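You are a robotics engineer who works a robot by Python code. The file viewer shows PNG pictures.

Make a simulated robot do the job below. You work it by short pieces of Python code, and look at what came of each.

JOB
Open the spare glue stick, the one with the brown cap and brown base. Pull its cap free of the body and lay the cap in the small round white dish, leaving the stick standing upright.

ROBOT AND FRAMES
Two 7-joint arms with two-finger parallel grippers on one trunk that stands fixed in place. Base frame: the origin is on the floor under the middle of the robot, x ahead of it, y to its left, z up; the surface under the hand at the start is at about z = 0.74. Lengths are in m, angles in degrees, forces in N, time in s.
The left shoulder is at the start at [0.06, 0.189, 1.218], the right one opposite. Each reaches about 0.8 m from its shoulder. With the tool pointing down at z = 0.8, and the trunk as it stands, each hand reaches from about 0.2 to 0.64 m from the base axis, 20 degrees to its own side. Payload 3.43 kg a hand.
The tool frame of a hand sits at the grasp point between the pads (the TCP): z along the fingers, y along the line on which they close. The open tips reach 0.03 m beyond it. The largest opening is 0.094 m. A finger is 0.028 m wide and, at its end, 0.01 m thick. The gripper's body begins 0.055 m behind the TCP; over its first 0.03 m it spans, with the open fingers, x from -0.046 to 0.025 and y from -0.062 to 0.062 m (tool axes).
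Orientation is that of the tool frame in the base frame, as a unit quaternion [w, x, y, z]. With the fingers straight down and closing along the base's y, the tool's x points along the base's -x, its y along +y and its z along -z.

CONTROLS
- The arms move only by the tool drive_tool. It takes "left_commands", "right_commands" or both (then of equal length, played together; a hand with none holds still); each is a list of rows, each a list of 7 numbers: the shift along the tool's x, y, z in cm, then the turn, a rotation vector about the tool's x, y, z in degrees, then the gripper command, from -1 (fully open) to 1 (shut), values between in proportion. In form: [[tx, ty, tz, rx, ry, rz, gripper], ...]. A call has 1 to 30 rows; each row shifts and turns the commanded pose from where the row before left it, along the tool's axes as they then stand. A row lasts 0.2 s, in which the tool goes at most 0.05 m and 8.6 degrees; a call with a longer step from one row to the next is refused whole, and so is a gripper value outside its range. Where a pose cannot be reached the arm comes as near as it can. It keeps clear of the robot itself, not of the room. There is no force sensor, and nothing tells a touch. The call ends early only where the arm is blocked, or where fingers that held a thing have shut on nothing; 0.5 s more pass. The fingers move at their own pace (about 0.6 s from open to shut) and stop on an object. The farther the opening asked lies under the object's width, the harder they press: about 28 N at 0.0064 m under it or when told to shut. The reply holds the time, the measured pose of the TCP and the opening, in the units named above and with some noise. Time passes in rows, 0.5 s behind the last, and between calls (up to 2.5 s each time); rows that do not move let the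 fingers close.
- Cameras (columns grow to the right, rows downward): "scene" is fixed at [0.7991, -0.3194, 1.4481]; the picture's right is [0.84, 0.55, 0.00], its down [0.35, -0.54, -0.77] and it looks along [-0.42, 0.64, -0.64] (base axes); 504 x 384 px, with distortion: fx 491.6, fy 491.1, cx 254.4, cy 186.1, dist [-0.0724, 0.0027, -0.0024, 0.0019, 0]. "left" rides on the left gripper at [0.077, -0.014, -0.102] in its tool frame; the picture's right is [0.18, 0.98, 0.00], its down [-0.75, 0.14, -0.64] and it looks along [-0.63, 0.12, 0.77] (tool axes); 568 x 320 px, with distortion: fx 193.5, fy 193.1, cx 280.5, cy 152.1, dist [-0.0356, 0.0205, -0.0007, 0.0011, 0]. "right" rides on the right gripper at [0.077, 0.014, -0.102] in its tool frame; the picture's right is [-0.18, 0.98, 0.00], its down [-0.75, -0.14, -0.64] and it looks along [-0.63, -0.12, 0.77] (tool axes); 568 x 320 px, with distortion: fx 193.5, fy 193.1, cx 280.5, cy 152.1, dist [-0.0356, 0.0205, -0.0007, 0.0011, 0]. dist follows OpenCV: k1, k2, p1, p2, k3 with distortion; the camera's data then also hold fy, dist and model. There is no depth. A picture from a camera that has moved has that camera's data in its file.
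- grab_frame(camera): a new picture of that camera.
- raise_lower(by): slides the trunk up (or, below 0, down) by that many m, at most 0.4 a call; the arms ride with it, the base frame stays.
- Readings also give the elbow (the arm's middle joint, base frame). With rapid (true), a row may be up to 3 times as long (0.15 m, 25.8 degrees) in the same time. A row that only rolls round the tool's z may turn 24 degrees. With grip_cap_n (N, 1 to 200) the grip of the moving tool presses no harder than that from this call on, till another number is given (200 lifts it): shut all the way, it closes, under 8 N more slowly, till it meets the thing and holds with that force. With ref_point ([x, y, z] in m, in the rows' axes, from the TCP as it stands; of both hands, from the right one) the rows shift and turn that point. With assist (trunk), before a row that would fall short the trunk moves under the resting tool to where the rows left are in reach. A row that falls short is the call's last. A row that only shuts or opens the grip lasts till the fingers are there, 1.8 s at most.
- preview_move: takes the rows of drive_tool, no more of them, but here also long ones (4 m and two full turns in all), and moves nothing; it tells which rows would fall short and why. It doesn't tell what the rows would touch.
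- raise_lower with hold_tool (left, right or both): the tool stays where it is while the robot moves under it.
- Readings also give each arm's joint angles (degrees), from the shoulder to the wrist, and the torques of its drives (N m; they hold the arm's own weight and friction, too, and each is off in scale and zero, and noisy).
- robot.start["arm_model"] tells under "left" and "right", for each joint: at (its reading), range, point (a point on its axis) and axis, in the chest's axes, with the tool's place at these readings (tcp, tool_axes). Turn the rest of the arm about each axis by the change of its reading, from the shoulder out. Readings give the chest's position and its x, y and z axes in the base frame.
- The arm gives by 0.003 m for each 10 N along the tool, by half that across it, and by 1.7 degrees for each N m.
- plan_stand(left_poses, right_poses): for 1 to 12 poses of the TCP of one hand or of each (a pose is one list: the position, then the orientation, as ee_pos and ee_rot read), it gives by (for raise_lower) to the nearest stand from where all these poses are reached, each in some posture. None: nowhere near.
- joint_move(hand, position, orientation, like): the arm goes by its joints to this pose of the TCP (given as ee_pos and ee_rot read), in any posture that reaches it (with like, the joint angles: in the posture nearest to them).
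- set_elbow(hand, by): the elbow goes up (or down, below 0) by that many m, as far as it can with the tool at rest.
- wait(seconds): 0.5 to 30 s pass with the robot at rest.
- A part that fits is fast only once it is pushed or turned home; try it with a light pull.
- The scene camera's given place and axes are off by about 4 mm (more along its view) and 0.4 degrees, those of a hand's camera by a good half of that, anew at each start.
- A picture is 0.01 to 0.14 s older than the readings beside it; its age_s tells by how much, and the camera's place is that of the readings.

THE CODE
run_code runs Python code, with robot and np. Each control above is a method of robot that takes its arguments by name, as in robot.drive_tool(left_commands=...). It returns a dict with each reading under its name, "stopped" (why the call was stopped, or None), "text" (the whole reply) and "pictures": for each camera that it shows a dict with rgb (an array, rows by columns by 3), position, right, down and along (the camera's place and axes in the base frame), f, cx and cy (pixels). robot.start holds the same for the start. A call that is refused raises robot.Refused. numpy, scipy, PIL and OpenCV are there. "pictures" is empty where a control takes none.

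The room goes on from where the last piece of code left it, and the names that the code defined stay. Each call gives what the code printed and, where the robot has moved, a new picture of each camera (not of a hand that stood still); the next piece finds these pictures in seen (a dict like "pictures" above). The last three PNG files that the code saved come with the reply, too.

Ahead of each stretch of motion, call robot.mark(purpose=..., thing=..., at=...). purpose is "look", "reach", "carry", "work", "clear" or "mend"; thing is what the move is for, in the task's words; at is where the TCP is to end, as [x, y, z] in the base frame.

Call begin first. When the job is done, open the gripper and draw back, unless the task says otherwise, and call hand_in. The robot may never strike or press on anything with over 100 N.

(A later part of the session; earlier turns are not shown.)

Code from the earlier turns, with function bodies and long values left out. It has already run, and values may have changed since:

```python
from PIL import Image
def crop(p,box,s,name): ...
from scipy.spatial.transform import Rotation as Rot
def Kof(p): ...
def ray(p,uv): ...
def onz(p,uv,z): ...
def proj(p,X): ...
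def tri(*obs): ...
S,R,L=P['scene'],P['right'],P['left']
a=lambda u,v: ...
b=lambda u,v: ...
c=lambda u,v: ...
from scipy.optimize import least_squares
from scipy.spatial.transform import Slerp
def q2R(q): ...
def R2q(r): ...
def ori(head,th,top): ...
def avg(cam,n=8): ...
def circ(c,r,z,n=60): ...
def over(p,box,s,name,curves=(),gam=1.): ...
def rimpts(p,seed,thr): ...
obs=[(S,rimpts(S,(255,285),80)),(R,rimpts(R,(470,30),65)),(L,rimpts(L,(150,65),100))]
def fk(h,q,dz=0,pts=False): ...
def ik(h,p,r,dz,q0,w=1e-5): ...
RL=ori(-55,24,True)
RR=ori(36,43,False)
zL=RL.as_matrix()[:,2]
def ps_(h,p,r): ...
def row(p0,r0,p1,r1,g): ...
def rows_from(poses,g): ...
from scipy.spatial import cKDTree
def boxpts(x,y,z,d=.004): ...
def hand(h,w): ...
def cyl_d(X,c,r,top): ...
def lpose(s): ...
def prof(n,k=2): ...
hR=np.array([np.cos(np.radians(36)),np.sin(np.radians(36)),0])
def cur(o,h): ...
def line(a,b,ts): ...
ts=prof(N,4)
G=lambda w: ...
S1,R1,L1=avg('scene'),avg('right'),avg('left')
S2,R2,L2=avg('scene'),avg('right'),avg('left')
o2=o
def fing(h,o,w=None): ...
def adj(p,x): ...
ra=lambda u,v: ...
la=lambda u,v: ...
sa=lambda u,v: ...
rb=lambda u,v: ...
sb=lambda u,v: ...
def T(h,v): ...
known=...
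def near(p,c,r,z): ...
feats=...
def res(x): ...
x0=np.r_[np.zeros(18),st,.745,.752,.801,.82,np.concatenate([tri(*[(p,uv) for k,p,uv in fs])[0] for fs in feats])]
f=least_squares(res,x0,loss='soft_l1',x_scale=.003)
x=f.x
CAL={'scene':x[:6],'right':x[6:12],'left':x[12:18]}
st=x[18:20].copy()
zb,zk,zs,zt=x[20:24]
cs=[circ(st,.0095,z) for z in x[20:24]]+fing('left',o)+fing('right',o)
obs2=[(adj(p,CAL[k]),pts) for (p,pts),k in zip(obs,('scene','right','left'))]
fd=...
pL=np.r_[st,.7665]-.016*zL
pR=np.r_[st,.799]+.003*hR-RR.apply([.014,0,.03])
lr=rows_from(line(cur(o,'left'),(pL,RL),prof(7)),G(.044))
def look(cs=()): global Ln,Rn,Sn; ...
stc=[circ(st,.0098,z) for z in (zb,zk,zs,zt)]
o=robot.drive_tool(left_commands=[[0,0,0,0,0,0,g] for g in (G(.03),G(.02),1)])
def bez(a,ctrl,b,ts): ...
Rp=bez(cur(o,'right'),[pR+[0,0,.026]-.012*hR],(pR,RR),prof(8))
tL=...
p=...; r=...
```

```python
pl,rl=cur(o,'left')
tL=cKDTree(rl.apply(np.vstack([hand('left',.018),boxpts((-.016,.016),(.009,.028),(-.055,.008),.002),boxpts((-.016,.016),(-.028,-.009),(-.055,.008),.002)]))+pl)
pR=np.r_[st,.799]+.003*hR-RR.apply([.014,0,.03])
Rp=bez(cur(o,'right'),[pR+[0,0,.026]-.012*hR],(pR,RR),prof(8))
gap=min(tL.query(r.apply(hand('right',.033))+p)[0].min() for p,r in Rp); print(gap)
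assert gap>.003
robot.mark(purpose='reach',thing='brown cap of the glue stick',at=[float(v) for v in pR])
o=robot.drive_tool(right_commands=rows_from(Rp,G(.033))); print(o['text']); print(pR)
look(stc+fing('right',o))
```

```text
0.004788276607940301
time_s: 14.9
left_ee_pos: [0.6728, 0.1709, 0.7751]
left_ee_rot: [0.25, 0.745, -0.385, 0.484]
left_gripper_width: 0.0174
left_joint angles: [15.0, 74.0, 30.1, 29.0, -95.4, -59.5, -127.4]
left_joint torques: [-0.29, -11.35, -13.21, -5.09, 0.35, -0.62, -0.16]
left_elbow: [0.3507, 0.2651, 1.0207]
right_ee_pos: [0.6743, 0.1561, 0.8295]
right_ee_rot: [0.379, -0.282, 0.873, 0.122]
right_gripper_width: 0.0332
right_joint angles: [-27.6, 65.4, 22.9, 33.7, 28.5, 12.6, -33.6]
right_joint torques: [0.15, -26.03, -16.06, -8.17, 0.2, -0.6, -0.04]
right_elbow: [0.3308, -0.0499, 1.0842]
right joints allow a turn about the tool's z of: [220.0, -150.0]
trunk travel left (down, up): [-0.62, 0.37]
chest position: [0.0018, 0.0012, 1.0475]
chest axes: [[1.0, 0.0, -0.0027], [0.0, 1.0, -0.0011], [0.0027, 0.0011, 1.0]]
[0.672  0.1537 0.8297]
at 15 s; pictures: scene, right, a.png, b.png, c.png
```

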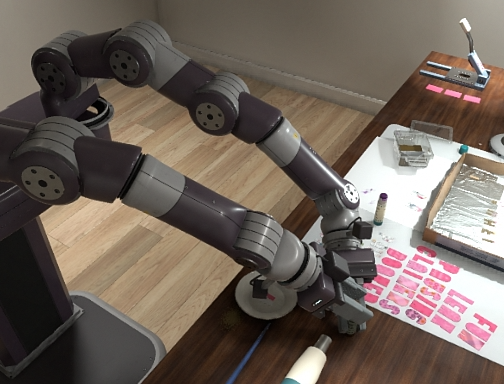

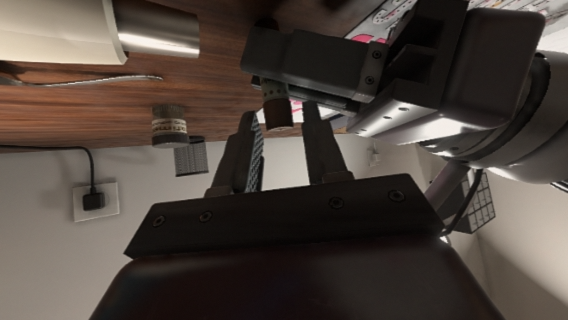

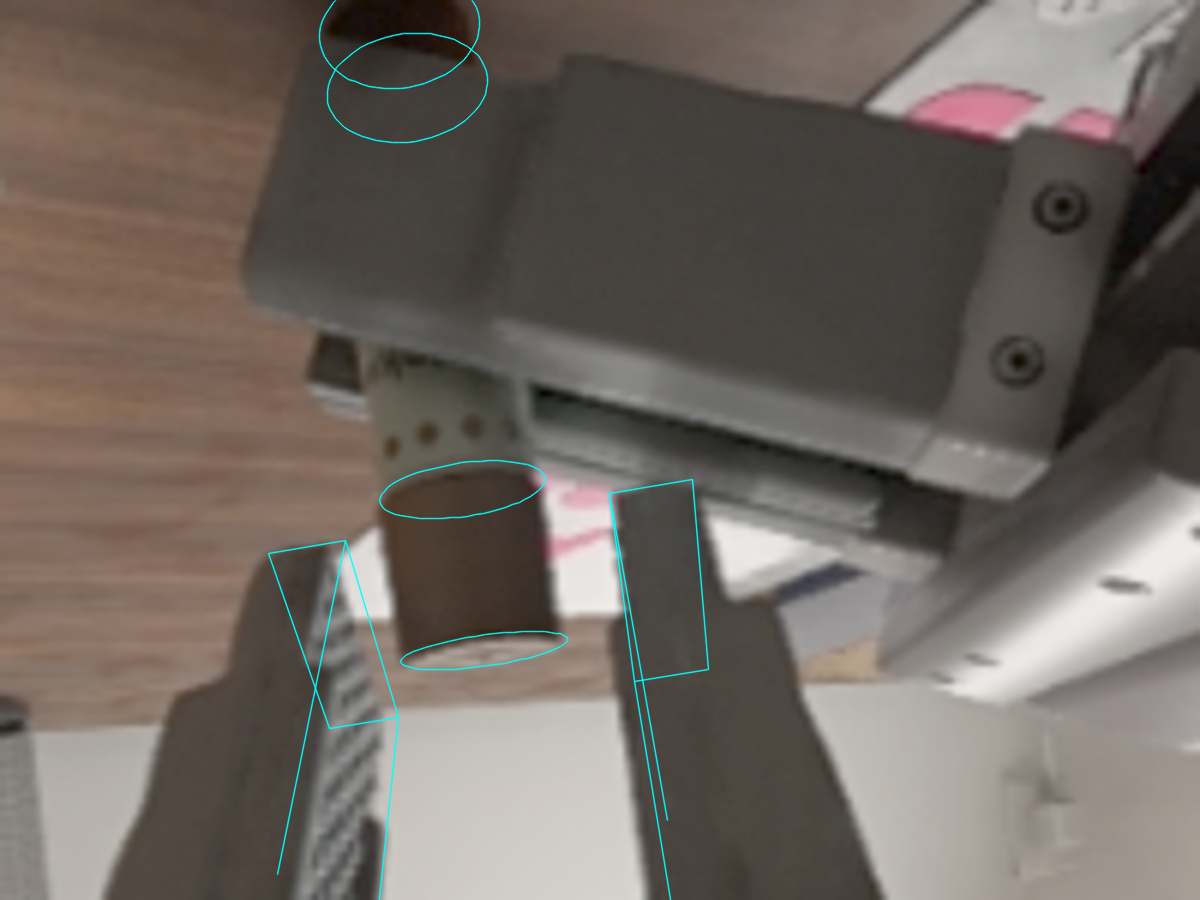

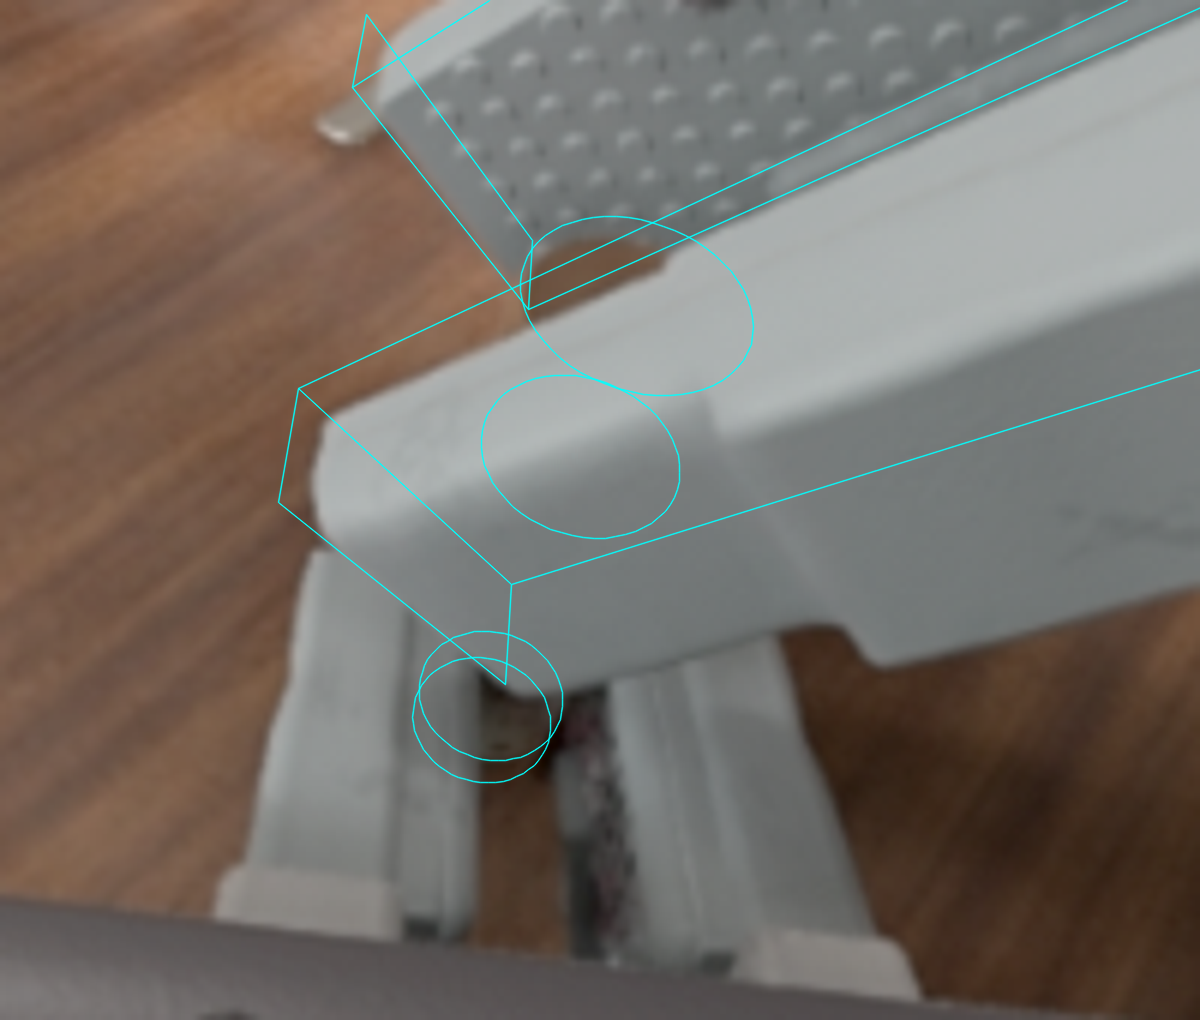

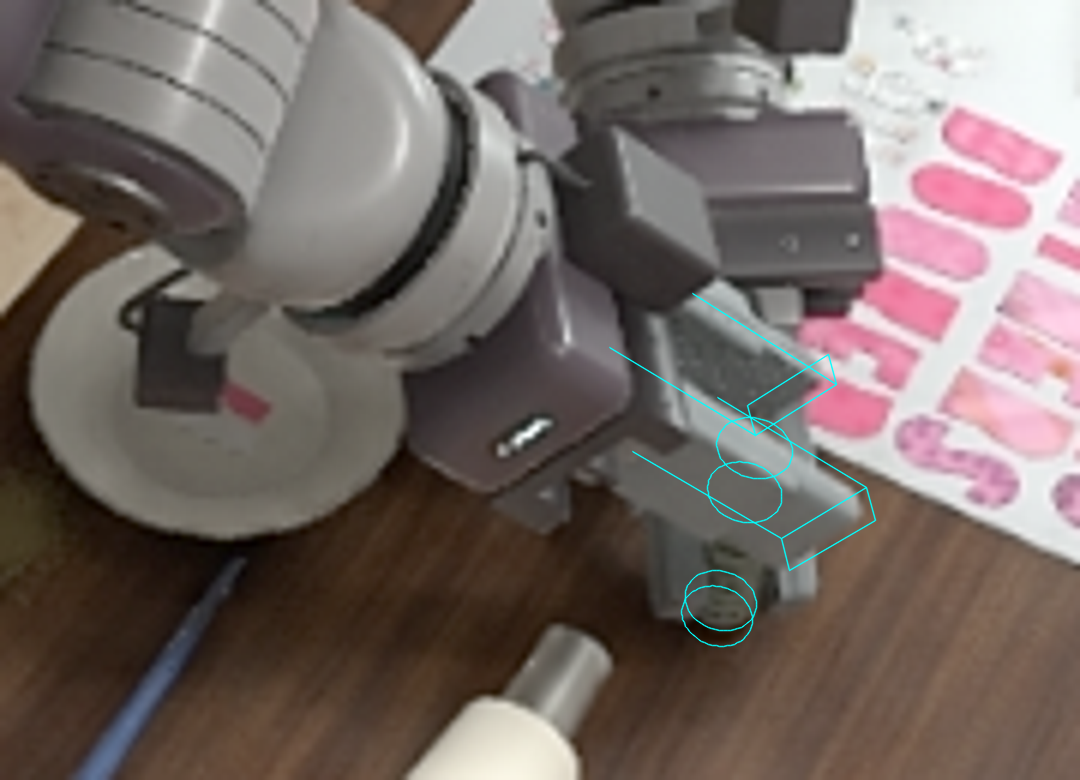

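```python
rr_=cur(o,'right')[1]
d=rr_.inv().apply(-.001*hR)*100+[0,-.11,0]
o=robot.drive_tool(right_commands=[[*map(float,d),0,0,0,G(.025)],[0,0,0,0,0,0,1]]); print(o['right_ee_pos'],o['right_gripper_width'],o['stopped'])
oG=o; RG=adj(o['pictures']['right'],CAL['right'])
assert .013<o['right_gripper_width']<.023
p,r=cur(o,'right'); up=p+[0,0,.04]
robot.mark(purpose='work',thing='pull the brown cap free of the glue stick body',at=[float(v) for v in up])
ts=np.r_[0,np.cumsum([2,3,3,3,3,4,5,6,6,5])]/40
o=robot.drive_tool(right_commands=rows_from(line((p,r),(up,r),ts),1.)); print(o['text'])
look(stc)
```

```text
[0.673, 0.1551, 0.8302] 0.02 None
Traceback (most recent call last):
  File "code17", line 5, in <module>
    oG=o; RG=adj(o['pictures']['right'],CAL['right'])
                 ~~~~~~~~~~~~~^^^^^^^^^
KeyError: 'right'
at 16 s; pictures: scene, right
```

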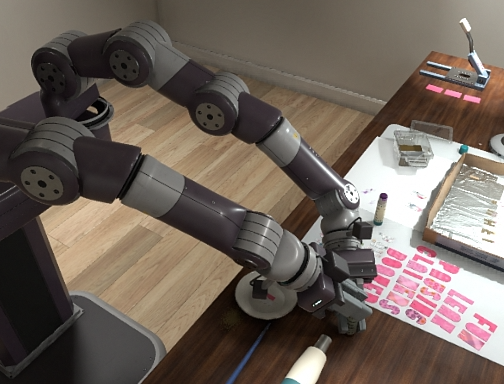

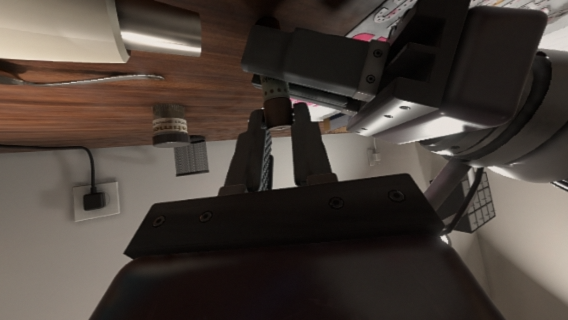

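```python
print(o['text']); print(robot.grab_frame(camera='right')['text'])
look(stc); RG=Rn; SG=Sn; LG=Ln
```

```text
time_s: 15.7
left_ee_pos: [0.673, 0.1704, 0.7751]
left_ee_rot: [0.25, 0.745, -0.387, 0.483]
left_gripper_width: 0.0174
left_joint angles: [14.9, 74.0, 30.0, 29.0, -95.5, -59.3, -127.3]
left_joint torques: [0.4, -12.14, -12.53, -4.56, 0.46, -0.19, -0.1]
left_elbow: [0.3507, 0.2651, 1.0207]
right_ee_pos: [0.673, 0.1551, 0.8302]
right_ee_rot: [0.38, -0.282, 0.873, 0.123]
right_gripper_width: 0.02
right_joint angles: [-27.5, 64.9, 23.6, 33.5, 29.2, 12.7, -34.2]
right_joint torques: [1.73, -24.95, -15.62, -7.67, -0.04, -0.59, -0.04]
right_elbow: [0.3271, -0.0489, 1.0857]
right joints allow a turn about the tool's z of: [220.0, -150.0]
trunk travel left (down, up): [-0.62, 0.37]
chest position: [0.0016, 0.0013, 1.0475]
chest axes: [[1.0, 0.0, -0.0025], [0.0, 1.0, -0.0012], [0.0025, 0.0012, 1.0]]
taken
at 16 s; pictures: a.png, b.png, c.png
```

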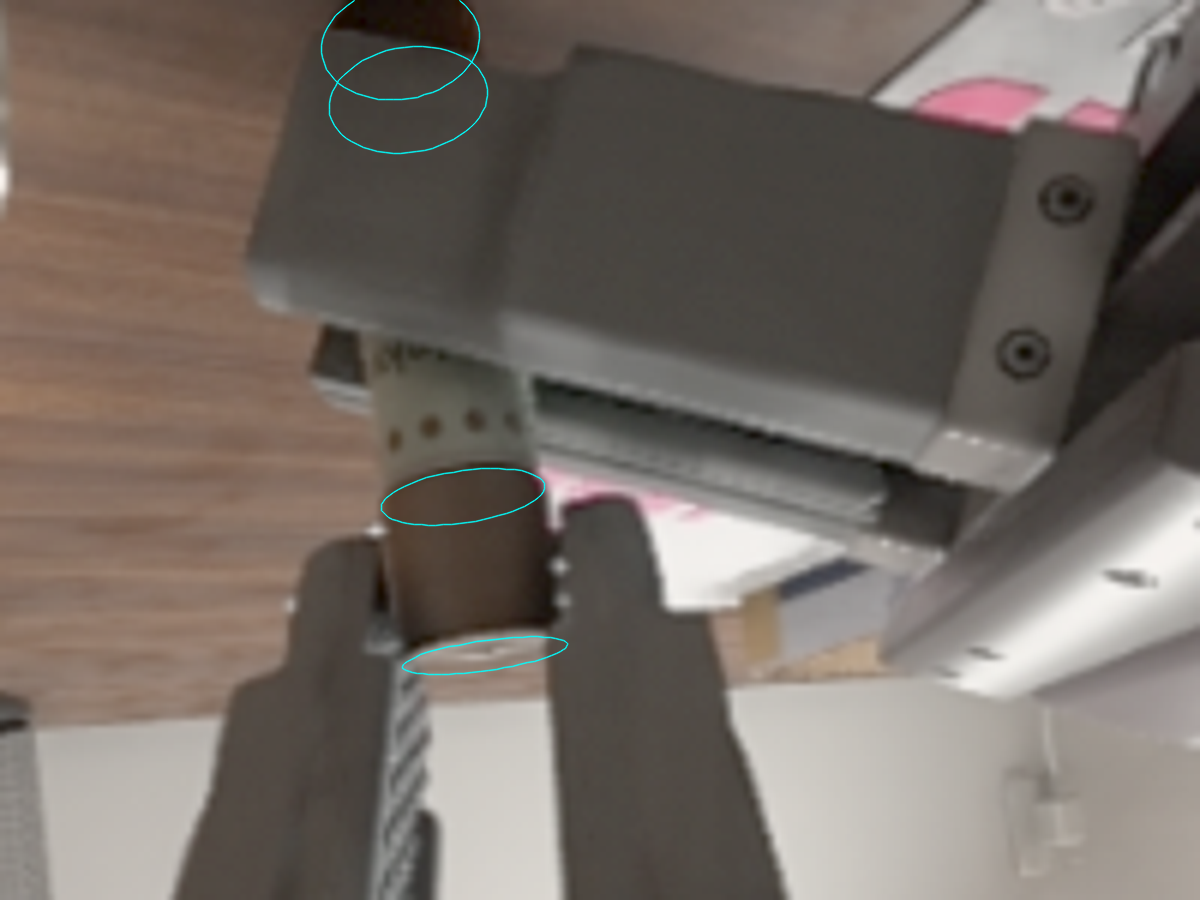

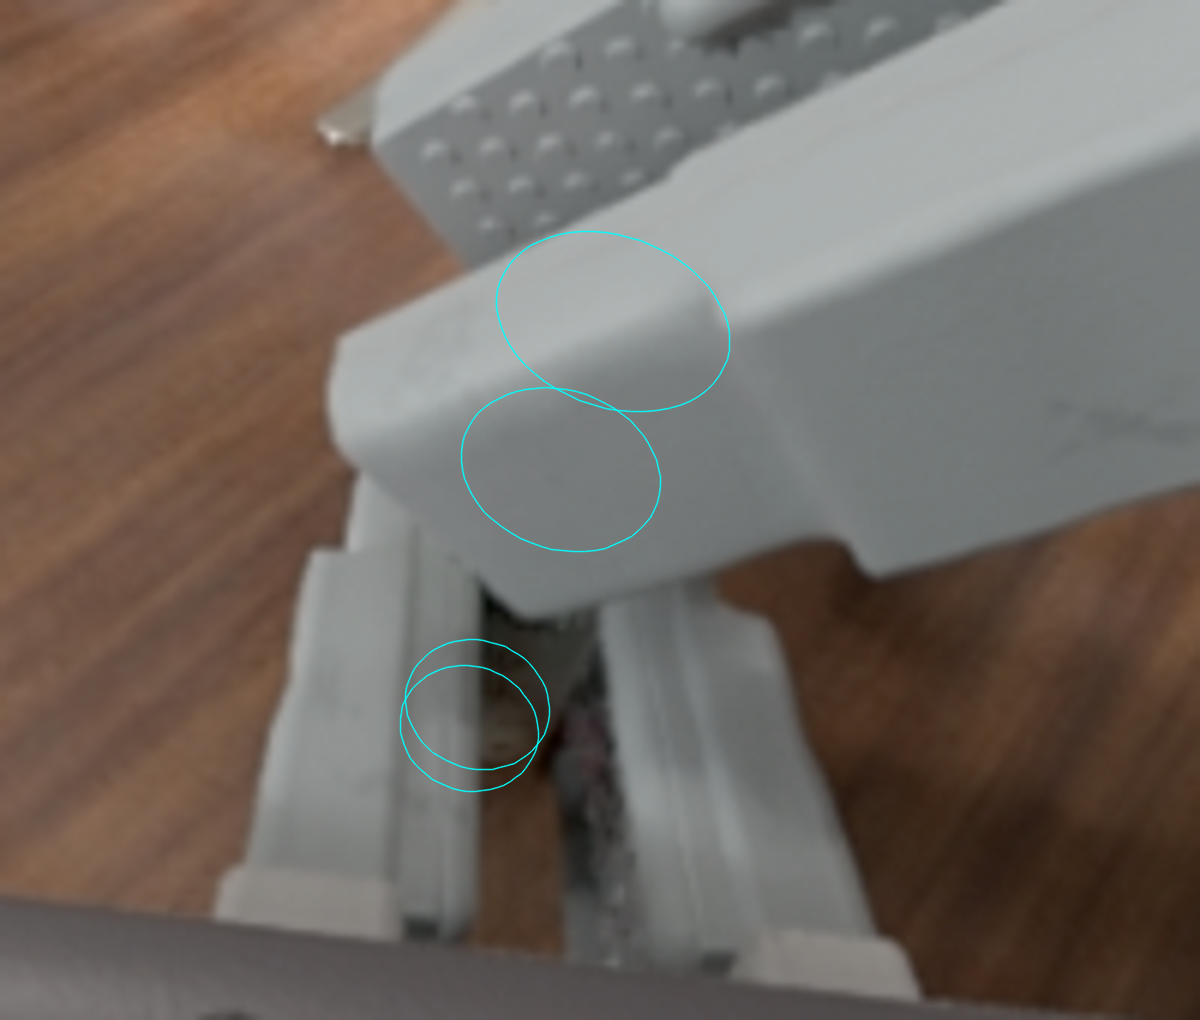

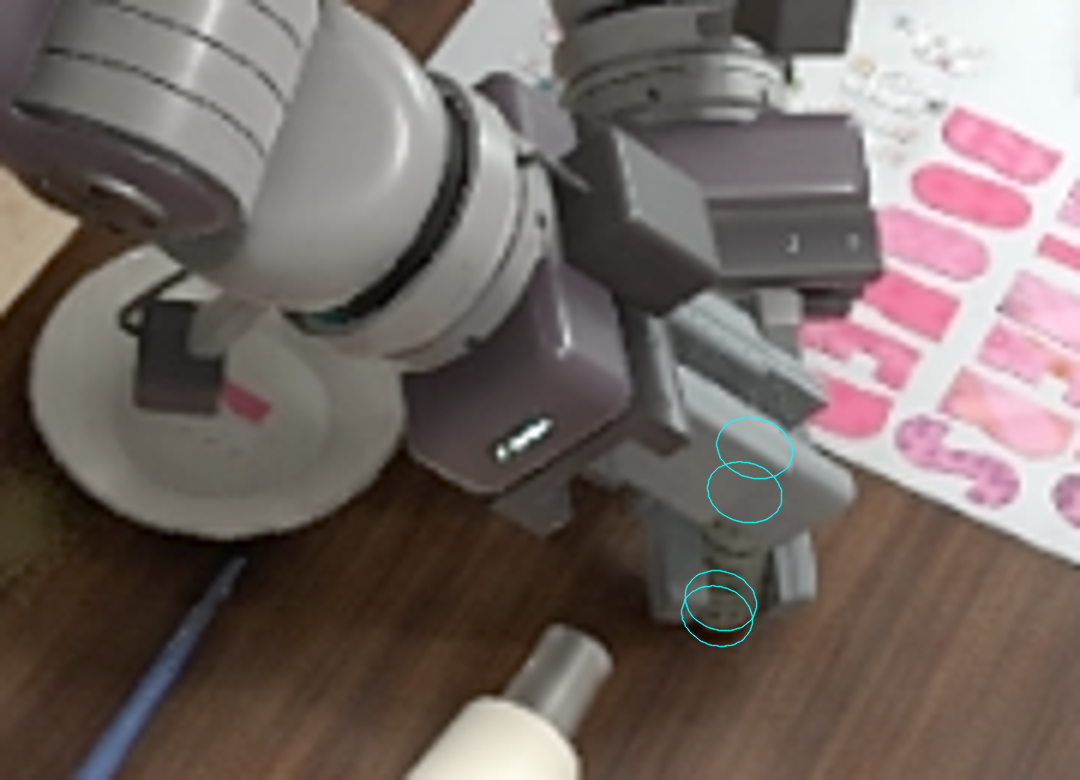

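```python
p,r=cur(o,'right'); up=p+[0,0,.035]
robot.mark(purpose='work',thing='pull the brown cap free of the glue stick body',at=[float(v) for v in up])
ts=np.r_[0,np.cumsum([2,2.5,2.5,3,3,4,4,5,5,4])]/35
o=robot.drive_tool(right_commands=rows_from(line((p,r),(up,r),ts),1.)); print(o['text'])
look(stc)
```

```text
time_s: 18.2
left_ee_pos: [0.6729, 0.1709, 0.7751]
left_ee_rot: [0.25, 0.745, -0.386, 0.484]
left_gripper_width: 0.0174
left_joint angles: [15.0, 74.0, 30.1, 29.0, -95.4, -59.5, -127.4]
left_joint torques: [-0.64, -11.67, -12.67, -4.78, 0.32, -0.59, -0.13]
left_elbow: [0.3507, 0.2651, 1.0207]
right_ee_pos: [0.6735, 0.1545, 0.8646]
right_ee_rot: [0.381, -0.282, 0.872, 0.122]
right_gripper_width: 0.02
right_joint angles: [-27.5, 60.4, 22.1, 37.9, 25.5, 14.0, -30.5]
right_joint torques: [-0.5, -26.51, -16.65, -7.5, 0.18, -0.63, -0.06]
right_elbow: [0.3241, -0.0506, 1.1136]
right joints allow a turn about the tool's z of: [210.0, -150.0]
trunk travel left (down, up): [-0.62, 0.37]
chest position: [0.0018, 0.0012, 1.0474]
chest axes: [[1.0, 0.0, -0.0026], [0.0, 1.0, -0.0012], [0.0026, 0.0012, 1.0]]
at 18 s; pictures: scene, right, a.png, b.png, c.png
```

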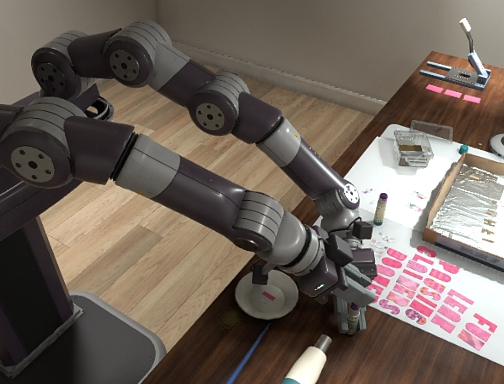

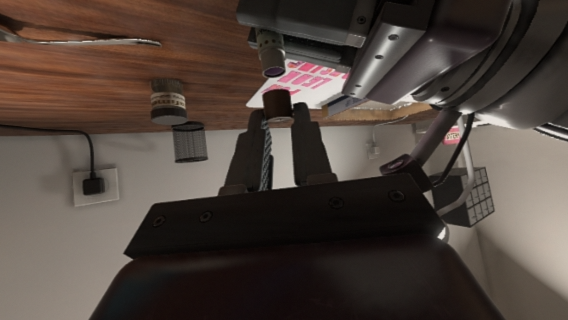

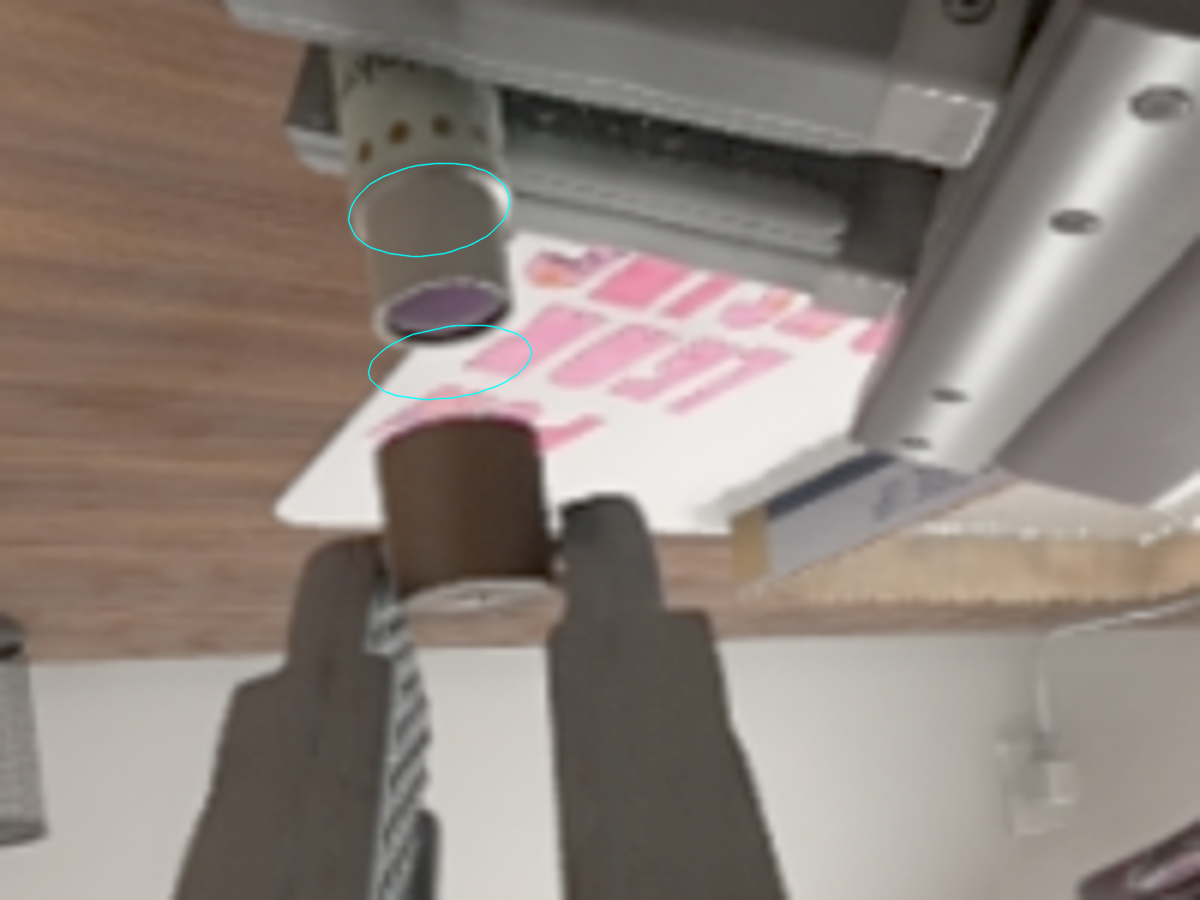

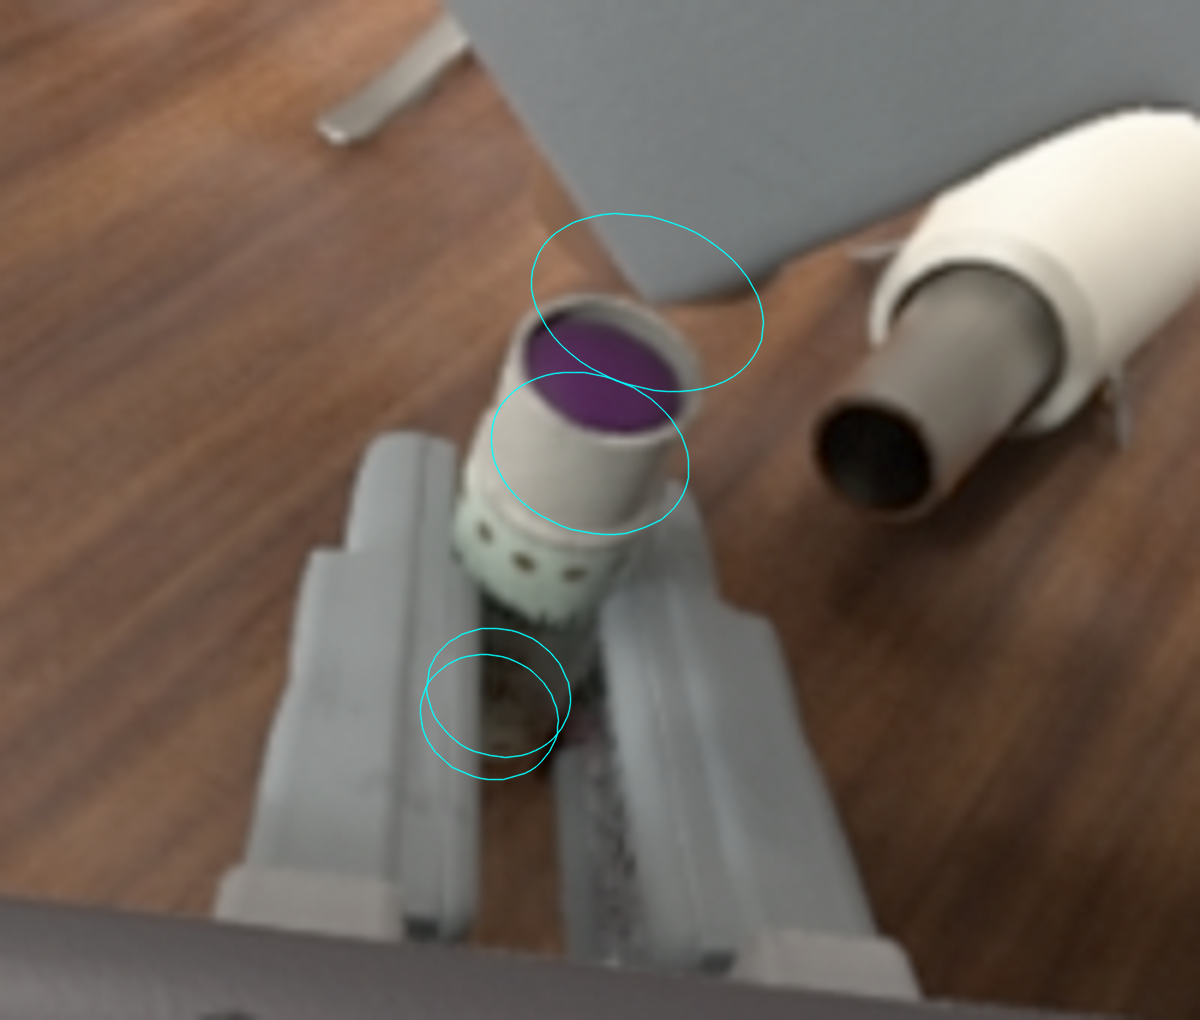

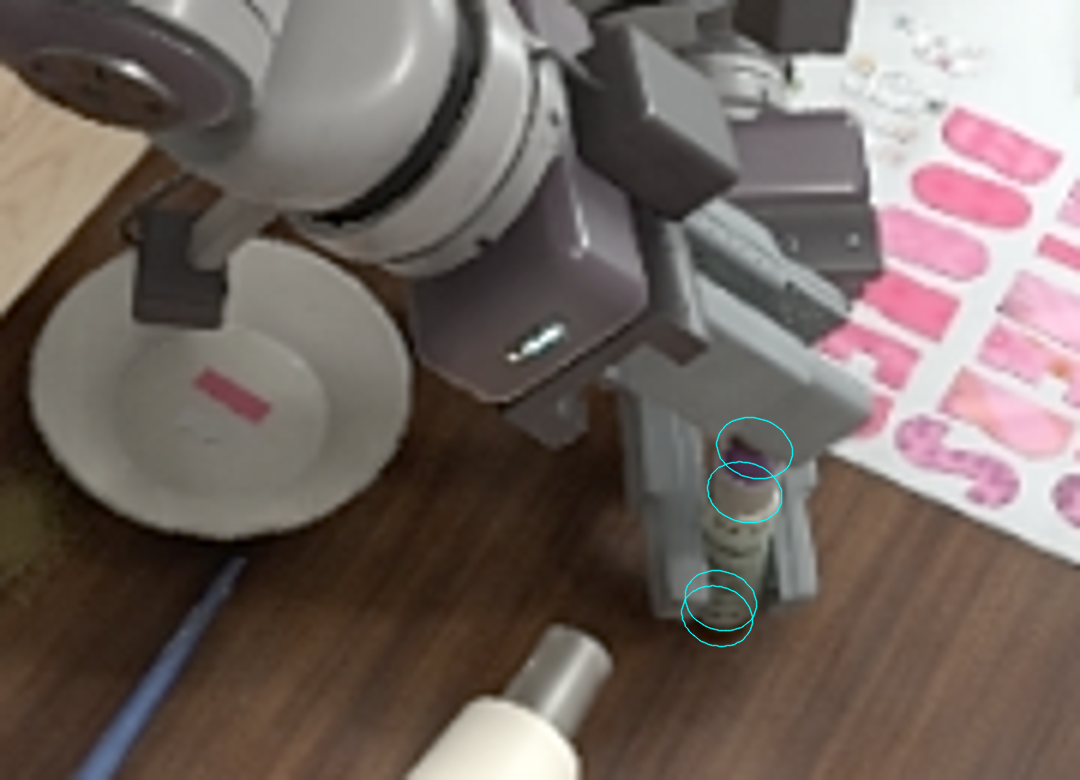

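```python
dc=fd.x[:2]
p,r=cur(o,'right')
capb=np.r_[st,.8255]
over(Rn,(240,70,320,140),12,'a.png',[circ(capb,.0098,capb[2]),circ(capb,.0098,capb[2]+.0193)],.55)
cs=[circ(dc,fd.x[3],fd.x[2]),circ(dc,.030,.745)]
over(adj(S1,CAL['scene']),(230,262,305,325),8,'t1.png',cs,1.5)
over(adj(R,CAL['right']),(410,0,510,90),6,'t2.png',cs,1.2)
over(adj(L2,CAL['left']),(350,128,455,230),5.7,'t3.png',cs,1.2)
over(adj(L1,CAL['left']),(55,70,155,155),6,'t4.png',cs,2)
M=Image.new('RGB',(1200,1130))
for i,xy in enumerate([(0,0),(600,0),(0,545),(600,545)]): M.paste(Image.open(f't{i+1}.png'),xy)
import os
for i in range(4): os.remove(f't{i+1}.png')
M.save('b.png')
def pink(p,box):
    im=p['rgb'][box[1]:box[3],box[0]:box[2]].astype(float); w=np.clip(im[...,0]-im[...,1]-20,0,None)
    v,u=np.indices(w.shape); return (box[0]+(u*w).sum()/w.sum(),box[1]+(v*w).sum()/w.sum())
ob=[(adj(S1,CAL['scene']),pink(S1,(257,286,280,305))),(adj(R,CAL['right']),pink(R,(440,32,465,60))),(adj(L2,CAL['left']),pink(L2,(372,172,405,202))),(adj(L1,CAL['left']),pink(L1,(108,98,132,124))),(adj(L,CAL['left']),pink(L,(160,65,176,85)))]
print(tri(*ob))
```

```text
(array([0.5296, 0.1467, 0.7482]), [0.0004, 0.0003, 0.0008, 0.0012, 0.0015])
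at 18 s; pictures: a.png, b.png
```

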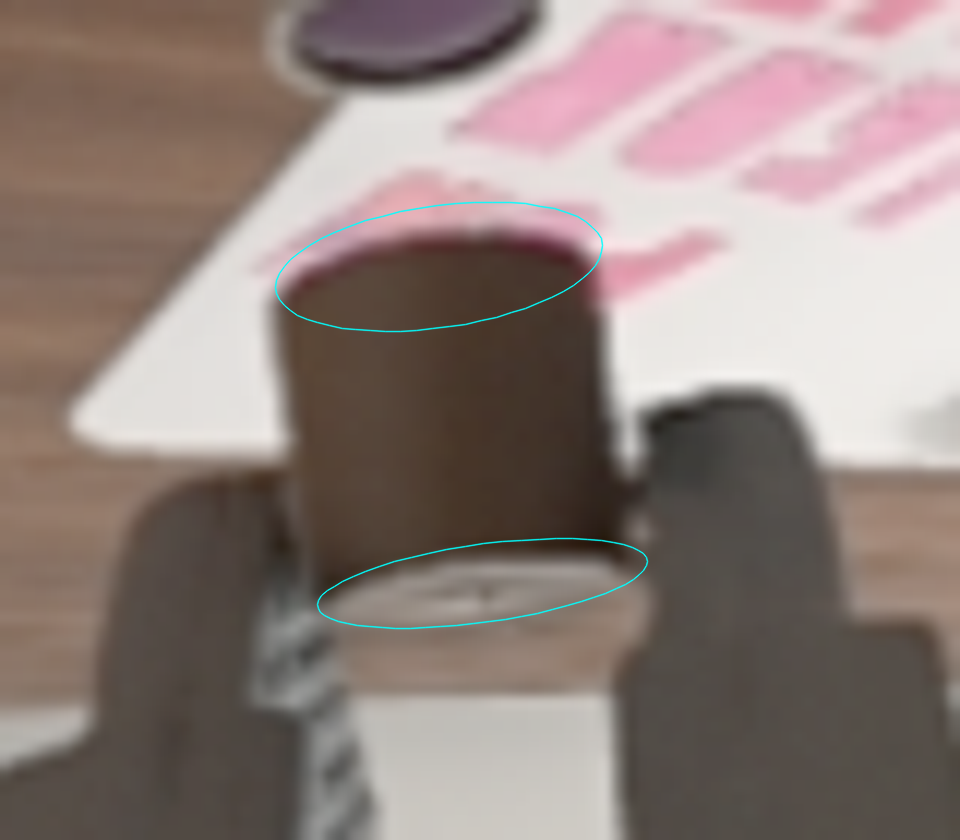

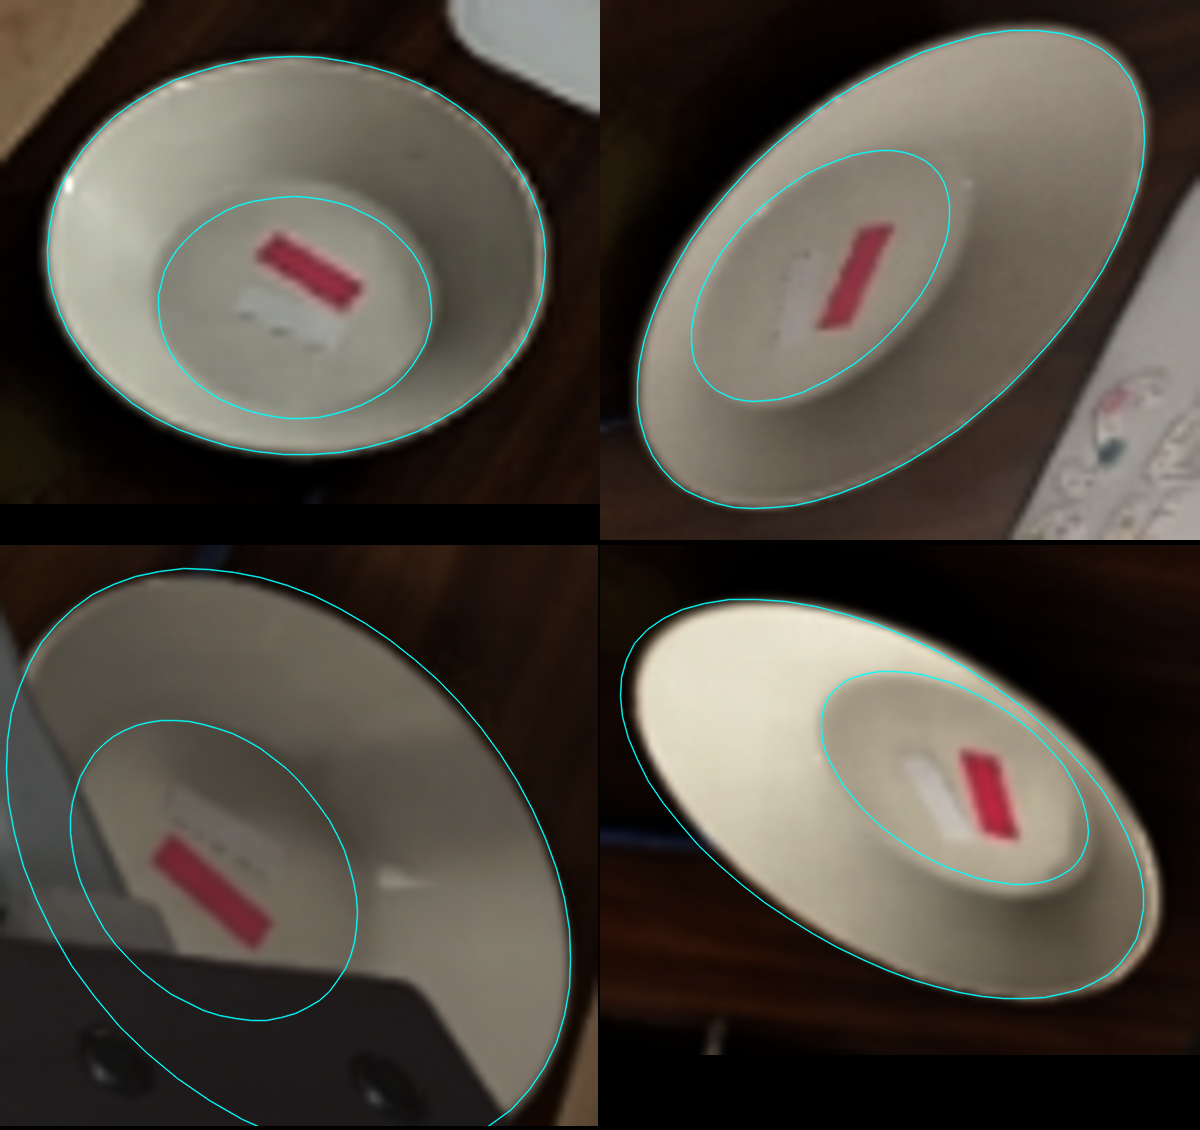

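```python
p,r=cur(o,'right'); capT=r.inv().apply(np.r_[st,.8265]-p)
pD=np.array([dc[0],dc[1]-.002,.7478])-r.apply(capT)
Rp=bez((p,r),[p+[-.07,-.045,.004],pD+[0,-.004,.075],pD+[0,0,.03]],(pD,r),prof(15,4))
gaps=[tL.query(b_.apply(hand('right',.032))+a_)[0].min() for a_,b_ in Rp]; print(np.array(gaps)); print(np.array([a_ for a_,b_ in Rp]))
rr=rows_from(Rp,1.); t=robot.preview_move(right_commands=rr)['text']; print(t)
assert min(gaps)>.015 and t.startswith('every')
robot.mark(purpose='carry',thing='brown cap into the small round white dish',at=[float(v) for v in pD])
o=robot.drive_tool(right_commands=rr); print(o['text']); print(pD)
p,r=cur(o,'right'); cb=p+r.apply(capT); print(cb)
Sn,Rn,Ln=[adj(avg(k,5),CAL[k]) for k in ('scene','right','left')]
cs=[circ(dc,fd.x[3],fd.x[2]),circ(dc,.031,.7475),circ(cb,.0098,.7475)]
over(Rn,(170,40,390,170),6,'a.png',cs,.7); over(Ln,(390,160,568,320),6,'b.png',cs,.7); over(Sn,(210,230,390,360),6,'c.png',cs,.7)
```

```text
[0.0206 0.0249 0.0277 0.0249 0.0195 0.0157 0.0224 0.0267 0.0347 0.0423
 0.047  0.0494 0.0501 0.0502 0.0502 0.0502]
[[0.6735 0.1545 0.8646]
 [0.6684 0.1514 0.8649]
 [0.6581 0.1458 0.8652]
 [0.6427 0.139  0.8654]
 [0.6226 0.1326 0.8647]
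 [0.5991 0.128  0.8621]
 [0.5782 0.126  0.8576]
 [0.5606 0.126  0.8511]
 [0.5466 0.127  0.8427]
 [0.5362 0.1285 0.8327]
 [0.5294 0.13   0.8215]
 [0.5256 0.1312 0.8095]
 [0.5242 0.1318 0.7998]
 [0.5239 0.1321 0.7927]
 [0.5239 0.1322 0.7881]
 [0.5239 0.1322 0.7859]]
every row is in reach
time_s: 21.7
left_ee_pos: [0.6727, 0.1708, 0.7751]
left_ee_rot: [0.25, 0.745, -0.386, 0.484]
left_gripper_width: 0.0174
left_joint angles: [15.0, 74.2, 29.9, 28.9, -95.5, -59.5, -127.3]
left_joint torques: [-0.45, -11.93, -13.51, -5.08, 0.4, -0.67, -0.11]
left_elbow: [0.3507, 0.2651, 1.0207]
right_ee_pos: [0.5221, 0.1305, 0.7875]
right_ee_rot: [0.381, -0.282, 0.872, 0.122]
right_gripper_width: 0.02
right_joint angles: [-34.3, 24.7, 95.3, 12.1, 52.5, 1.3, -53.5]
right_joint torques: [-0.46, -17.16, -14.09, -7.37, 0.06, -0.41, 0.06]
right_elbow: [0.2164, -0.0828, 1.0832]
right joints allow a turn about the tool's z of: [330.0, -150.0]
trunk travel left (down, up): [-0.62, 0.37]
chest position: [0.0009, 0.0015, 1.0482]
chest axes: [[1.0, 0.0, -0.0021], [0.0, 1.0, -0.001], [0.0021, 0.001, 1.0]]
[0.5239 0.1322 0.7859]
[0.5282 0.1353 0.7494]
at 22 s; pictures: scene, right, a.png, b.png, c.png
```

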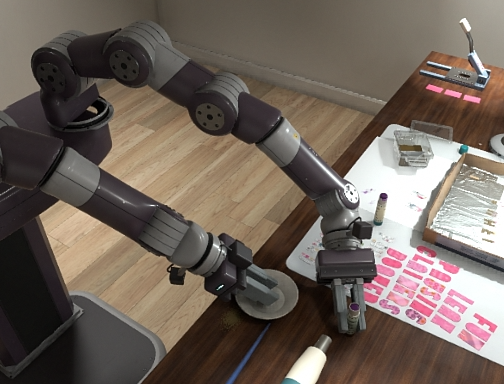

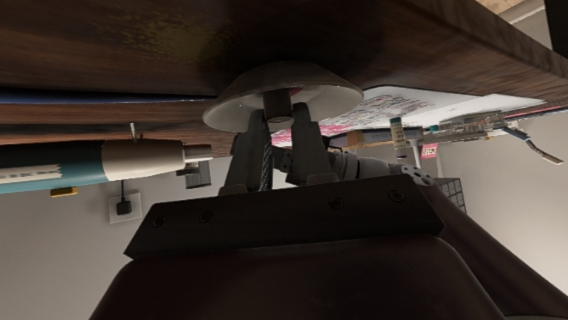

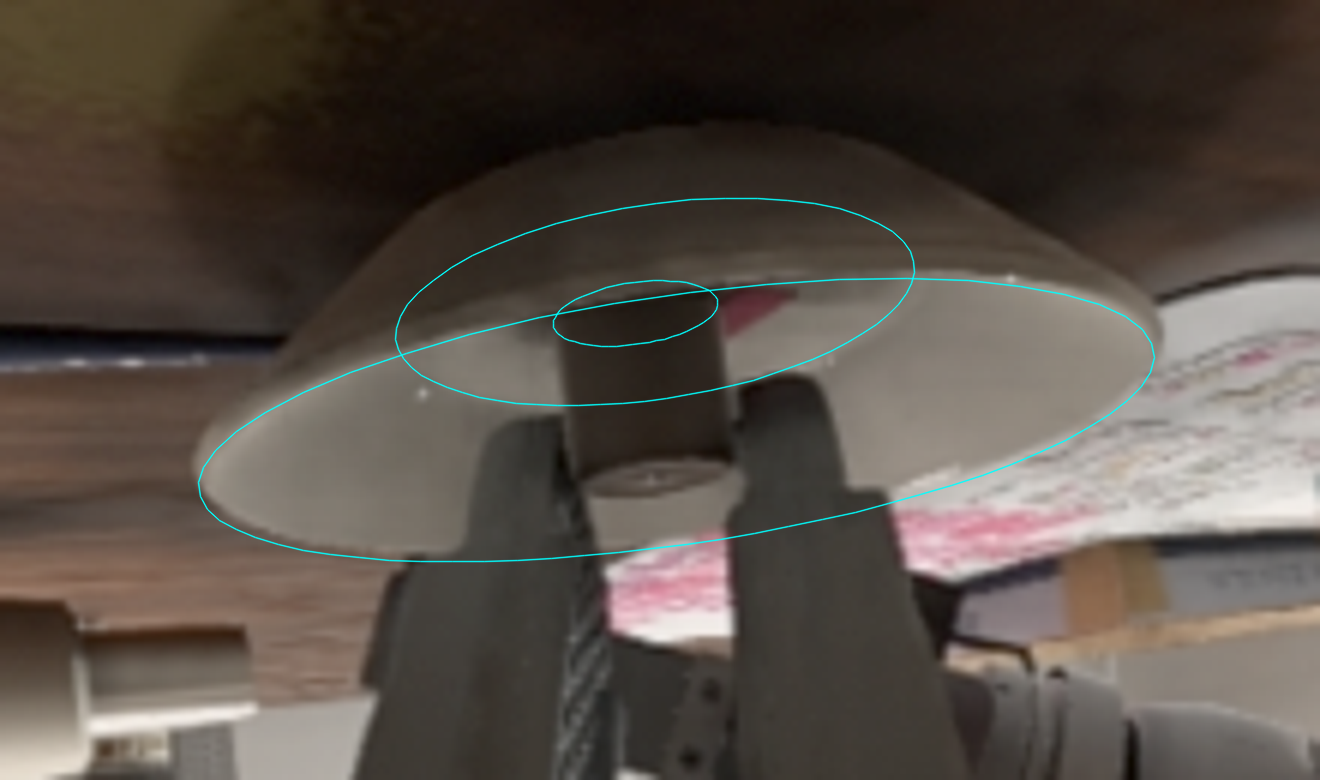

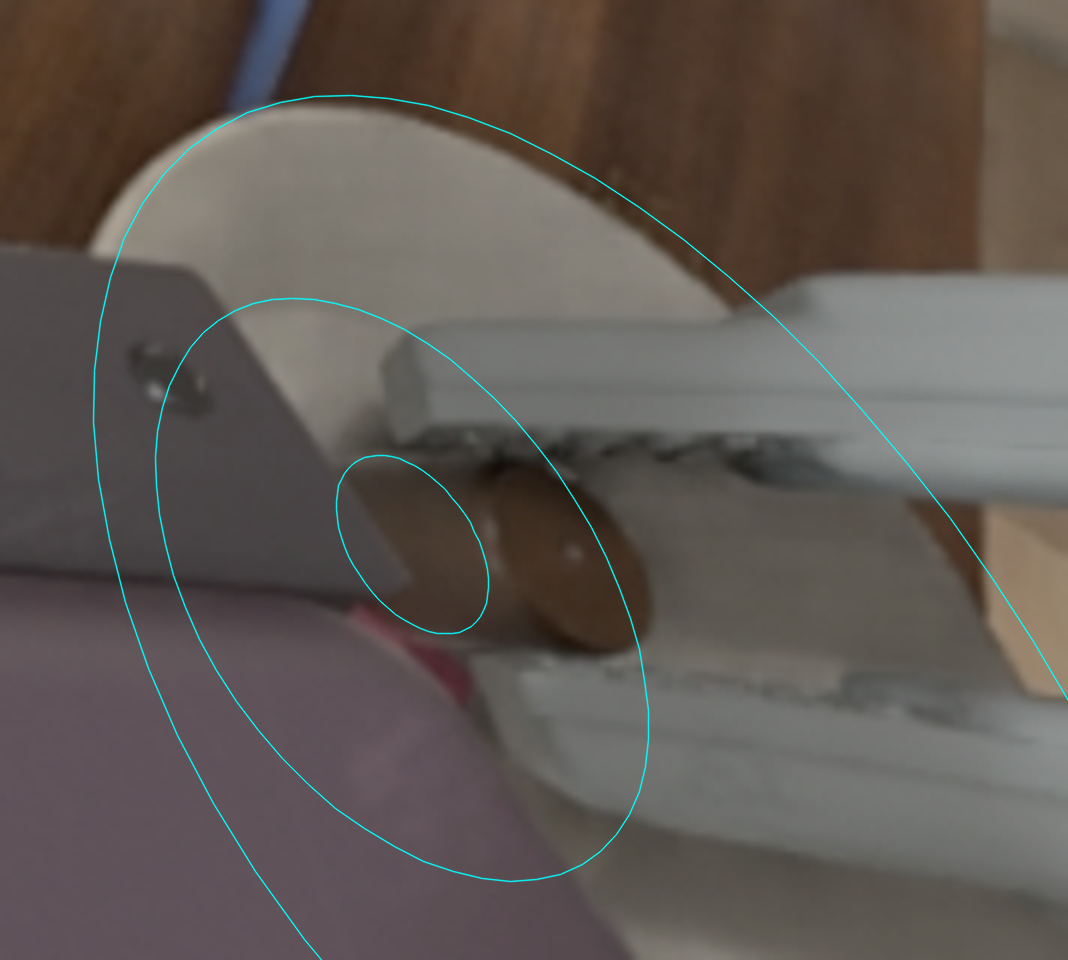

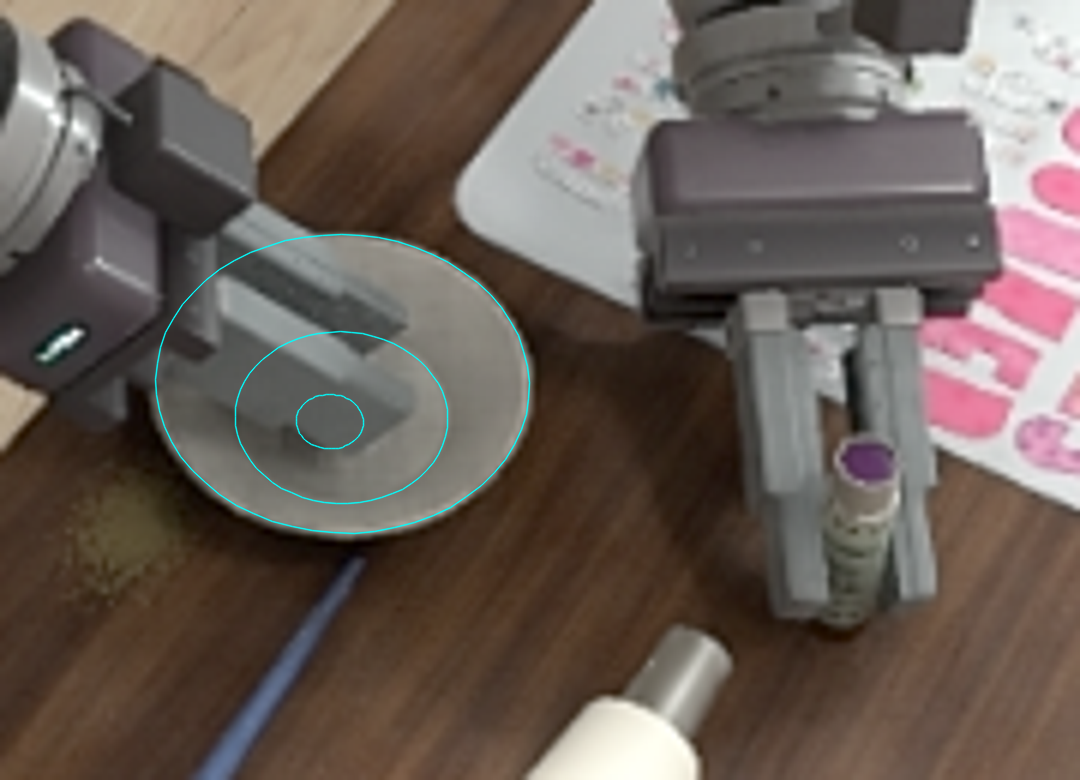

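```python
p,r=cur(o,'right'); d=[float(v) for v in r.inv().apply([0,0,-.15])]
pl,rl=cur(o,'left'); dl=[float(v) for v in rl.inv().apply([0,0,-.05])]
endR=p+[0,0,.11]-.03*hR; endL=pl-.085*zL+[0,0,.03]
robot.mark(purpose='clear',thing='let go of the brown cap in the dish and of the glue stick',at=[float(v) for v in endR])
z6=[0]*6
o=robot.drive_tool(right_commands=[d+[0,0,0,1],z6+[G(.022)],z6+[G(.028)],z6+[G(.034)]],left_commands=[dl+[0,0,0,1],z6+[G(.021)],z6+[G(.03)],z6+[G(.044)]])
print(o['text'])
p,r=cur(o,'right'); pl,rl=cur(o,'left')
rr=rows_from(bez((p,r),[p+[0,0,.06]],(endR,ori(36,52,False)),prof(9)),G(.034))
Lq=bez((pl,rl),[pl-.055*zL],(endL,rl),prof(9)); lr=rows_from(Lq,G(.044))
print([round(cyl_d(b_.apply(hand('left',.044))+a_,[.615,.436],.01,.82),3) for a_,b_ in Lq])
print(robot.preview_move(left_commands=lr,right_commands=rr)['text'])
```

```text
time_s: 23.5
left_ee_pos: [0.6711, 0.1705, 0.7751]
left_ee_rot: [0.249, 0.744, -0.386, 0.485]
left_gripper_width: 0.0439
left_joint angles: [15.0, 74.3, 29.9, 28.8, -95.3, -59.4, -127.5]
left_joint torques: [-0.13, -12.08, -13.37, -5.58, 0.42, -0.9, -0.15]
left_elbow: [0.3468, 0.2642, 1.0187]
right_ee_pos: [0.5217, 0.1306, 0.7855]
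right_ee_rot: [0.382, -0.281, 0.872, 0.122]
right_gripper_width: 0.0339
right_joint angles: [-34.3, 25.2, 96.2, 10.6, 52.4, 1.3, -53.6]
right_joint torques: [-0.01, -17.7, -13.7, -7.31, 0.02, -0.39, 0.05]
right_elbow: [0.2143, -0.0841, 1.0811]
left joints allow a turn about the tool's z of: [50.0, -300.0]
right joints allow a turn about the tool's z of: [330.0, -150.0]
trunk travel left (down, up): [-0.62, 0.37]
chest position: [0.001, 0.0016, 1.0481]
chest axes: [[1.0, 0.0, -0.0022], [0.0, 1.0, -0.001], [0.0022, 0.001, 1.0]]
[np.float64(0.049), np.float64(0.049), np.float64(0.049), np.float64(0.049), np.float64(0.05), np.float64(0.051), np.float64(0.052), np.float64(0.055), np.float64(0.058), np.float64(0.058)]
every row is in reach
at 24 s; pictures: scene, right, left
```

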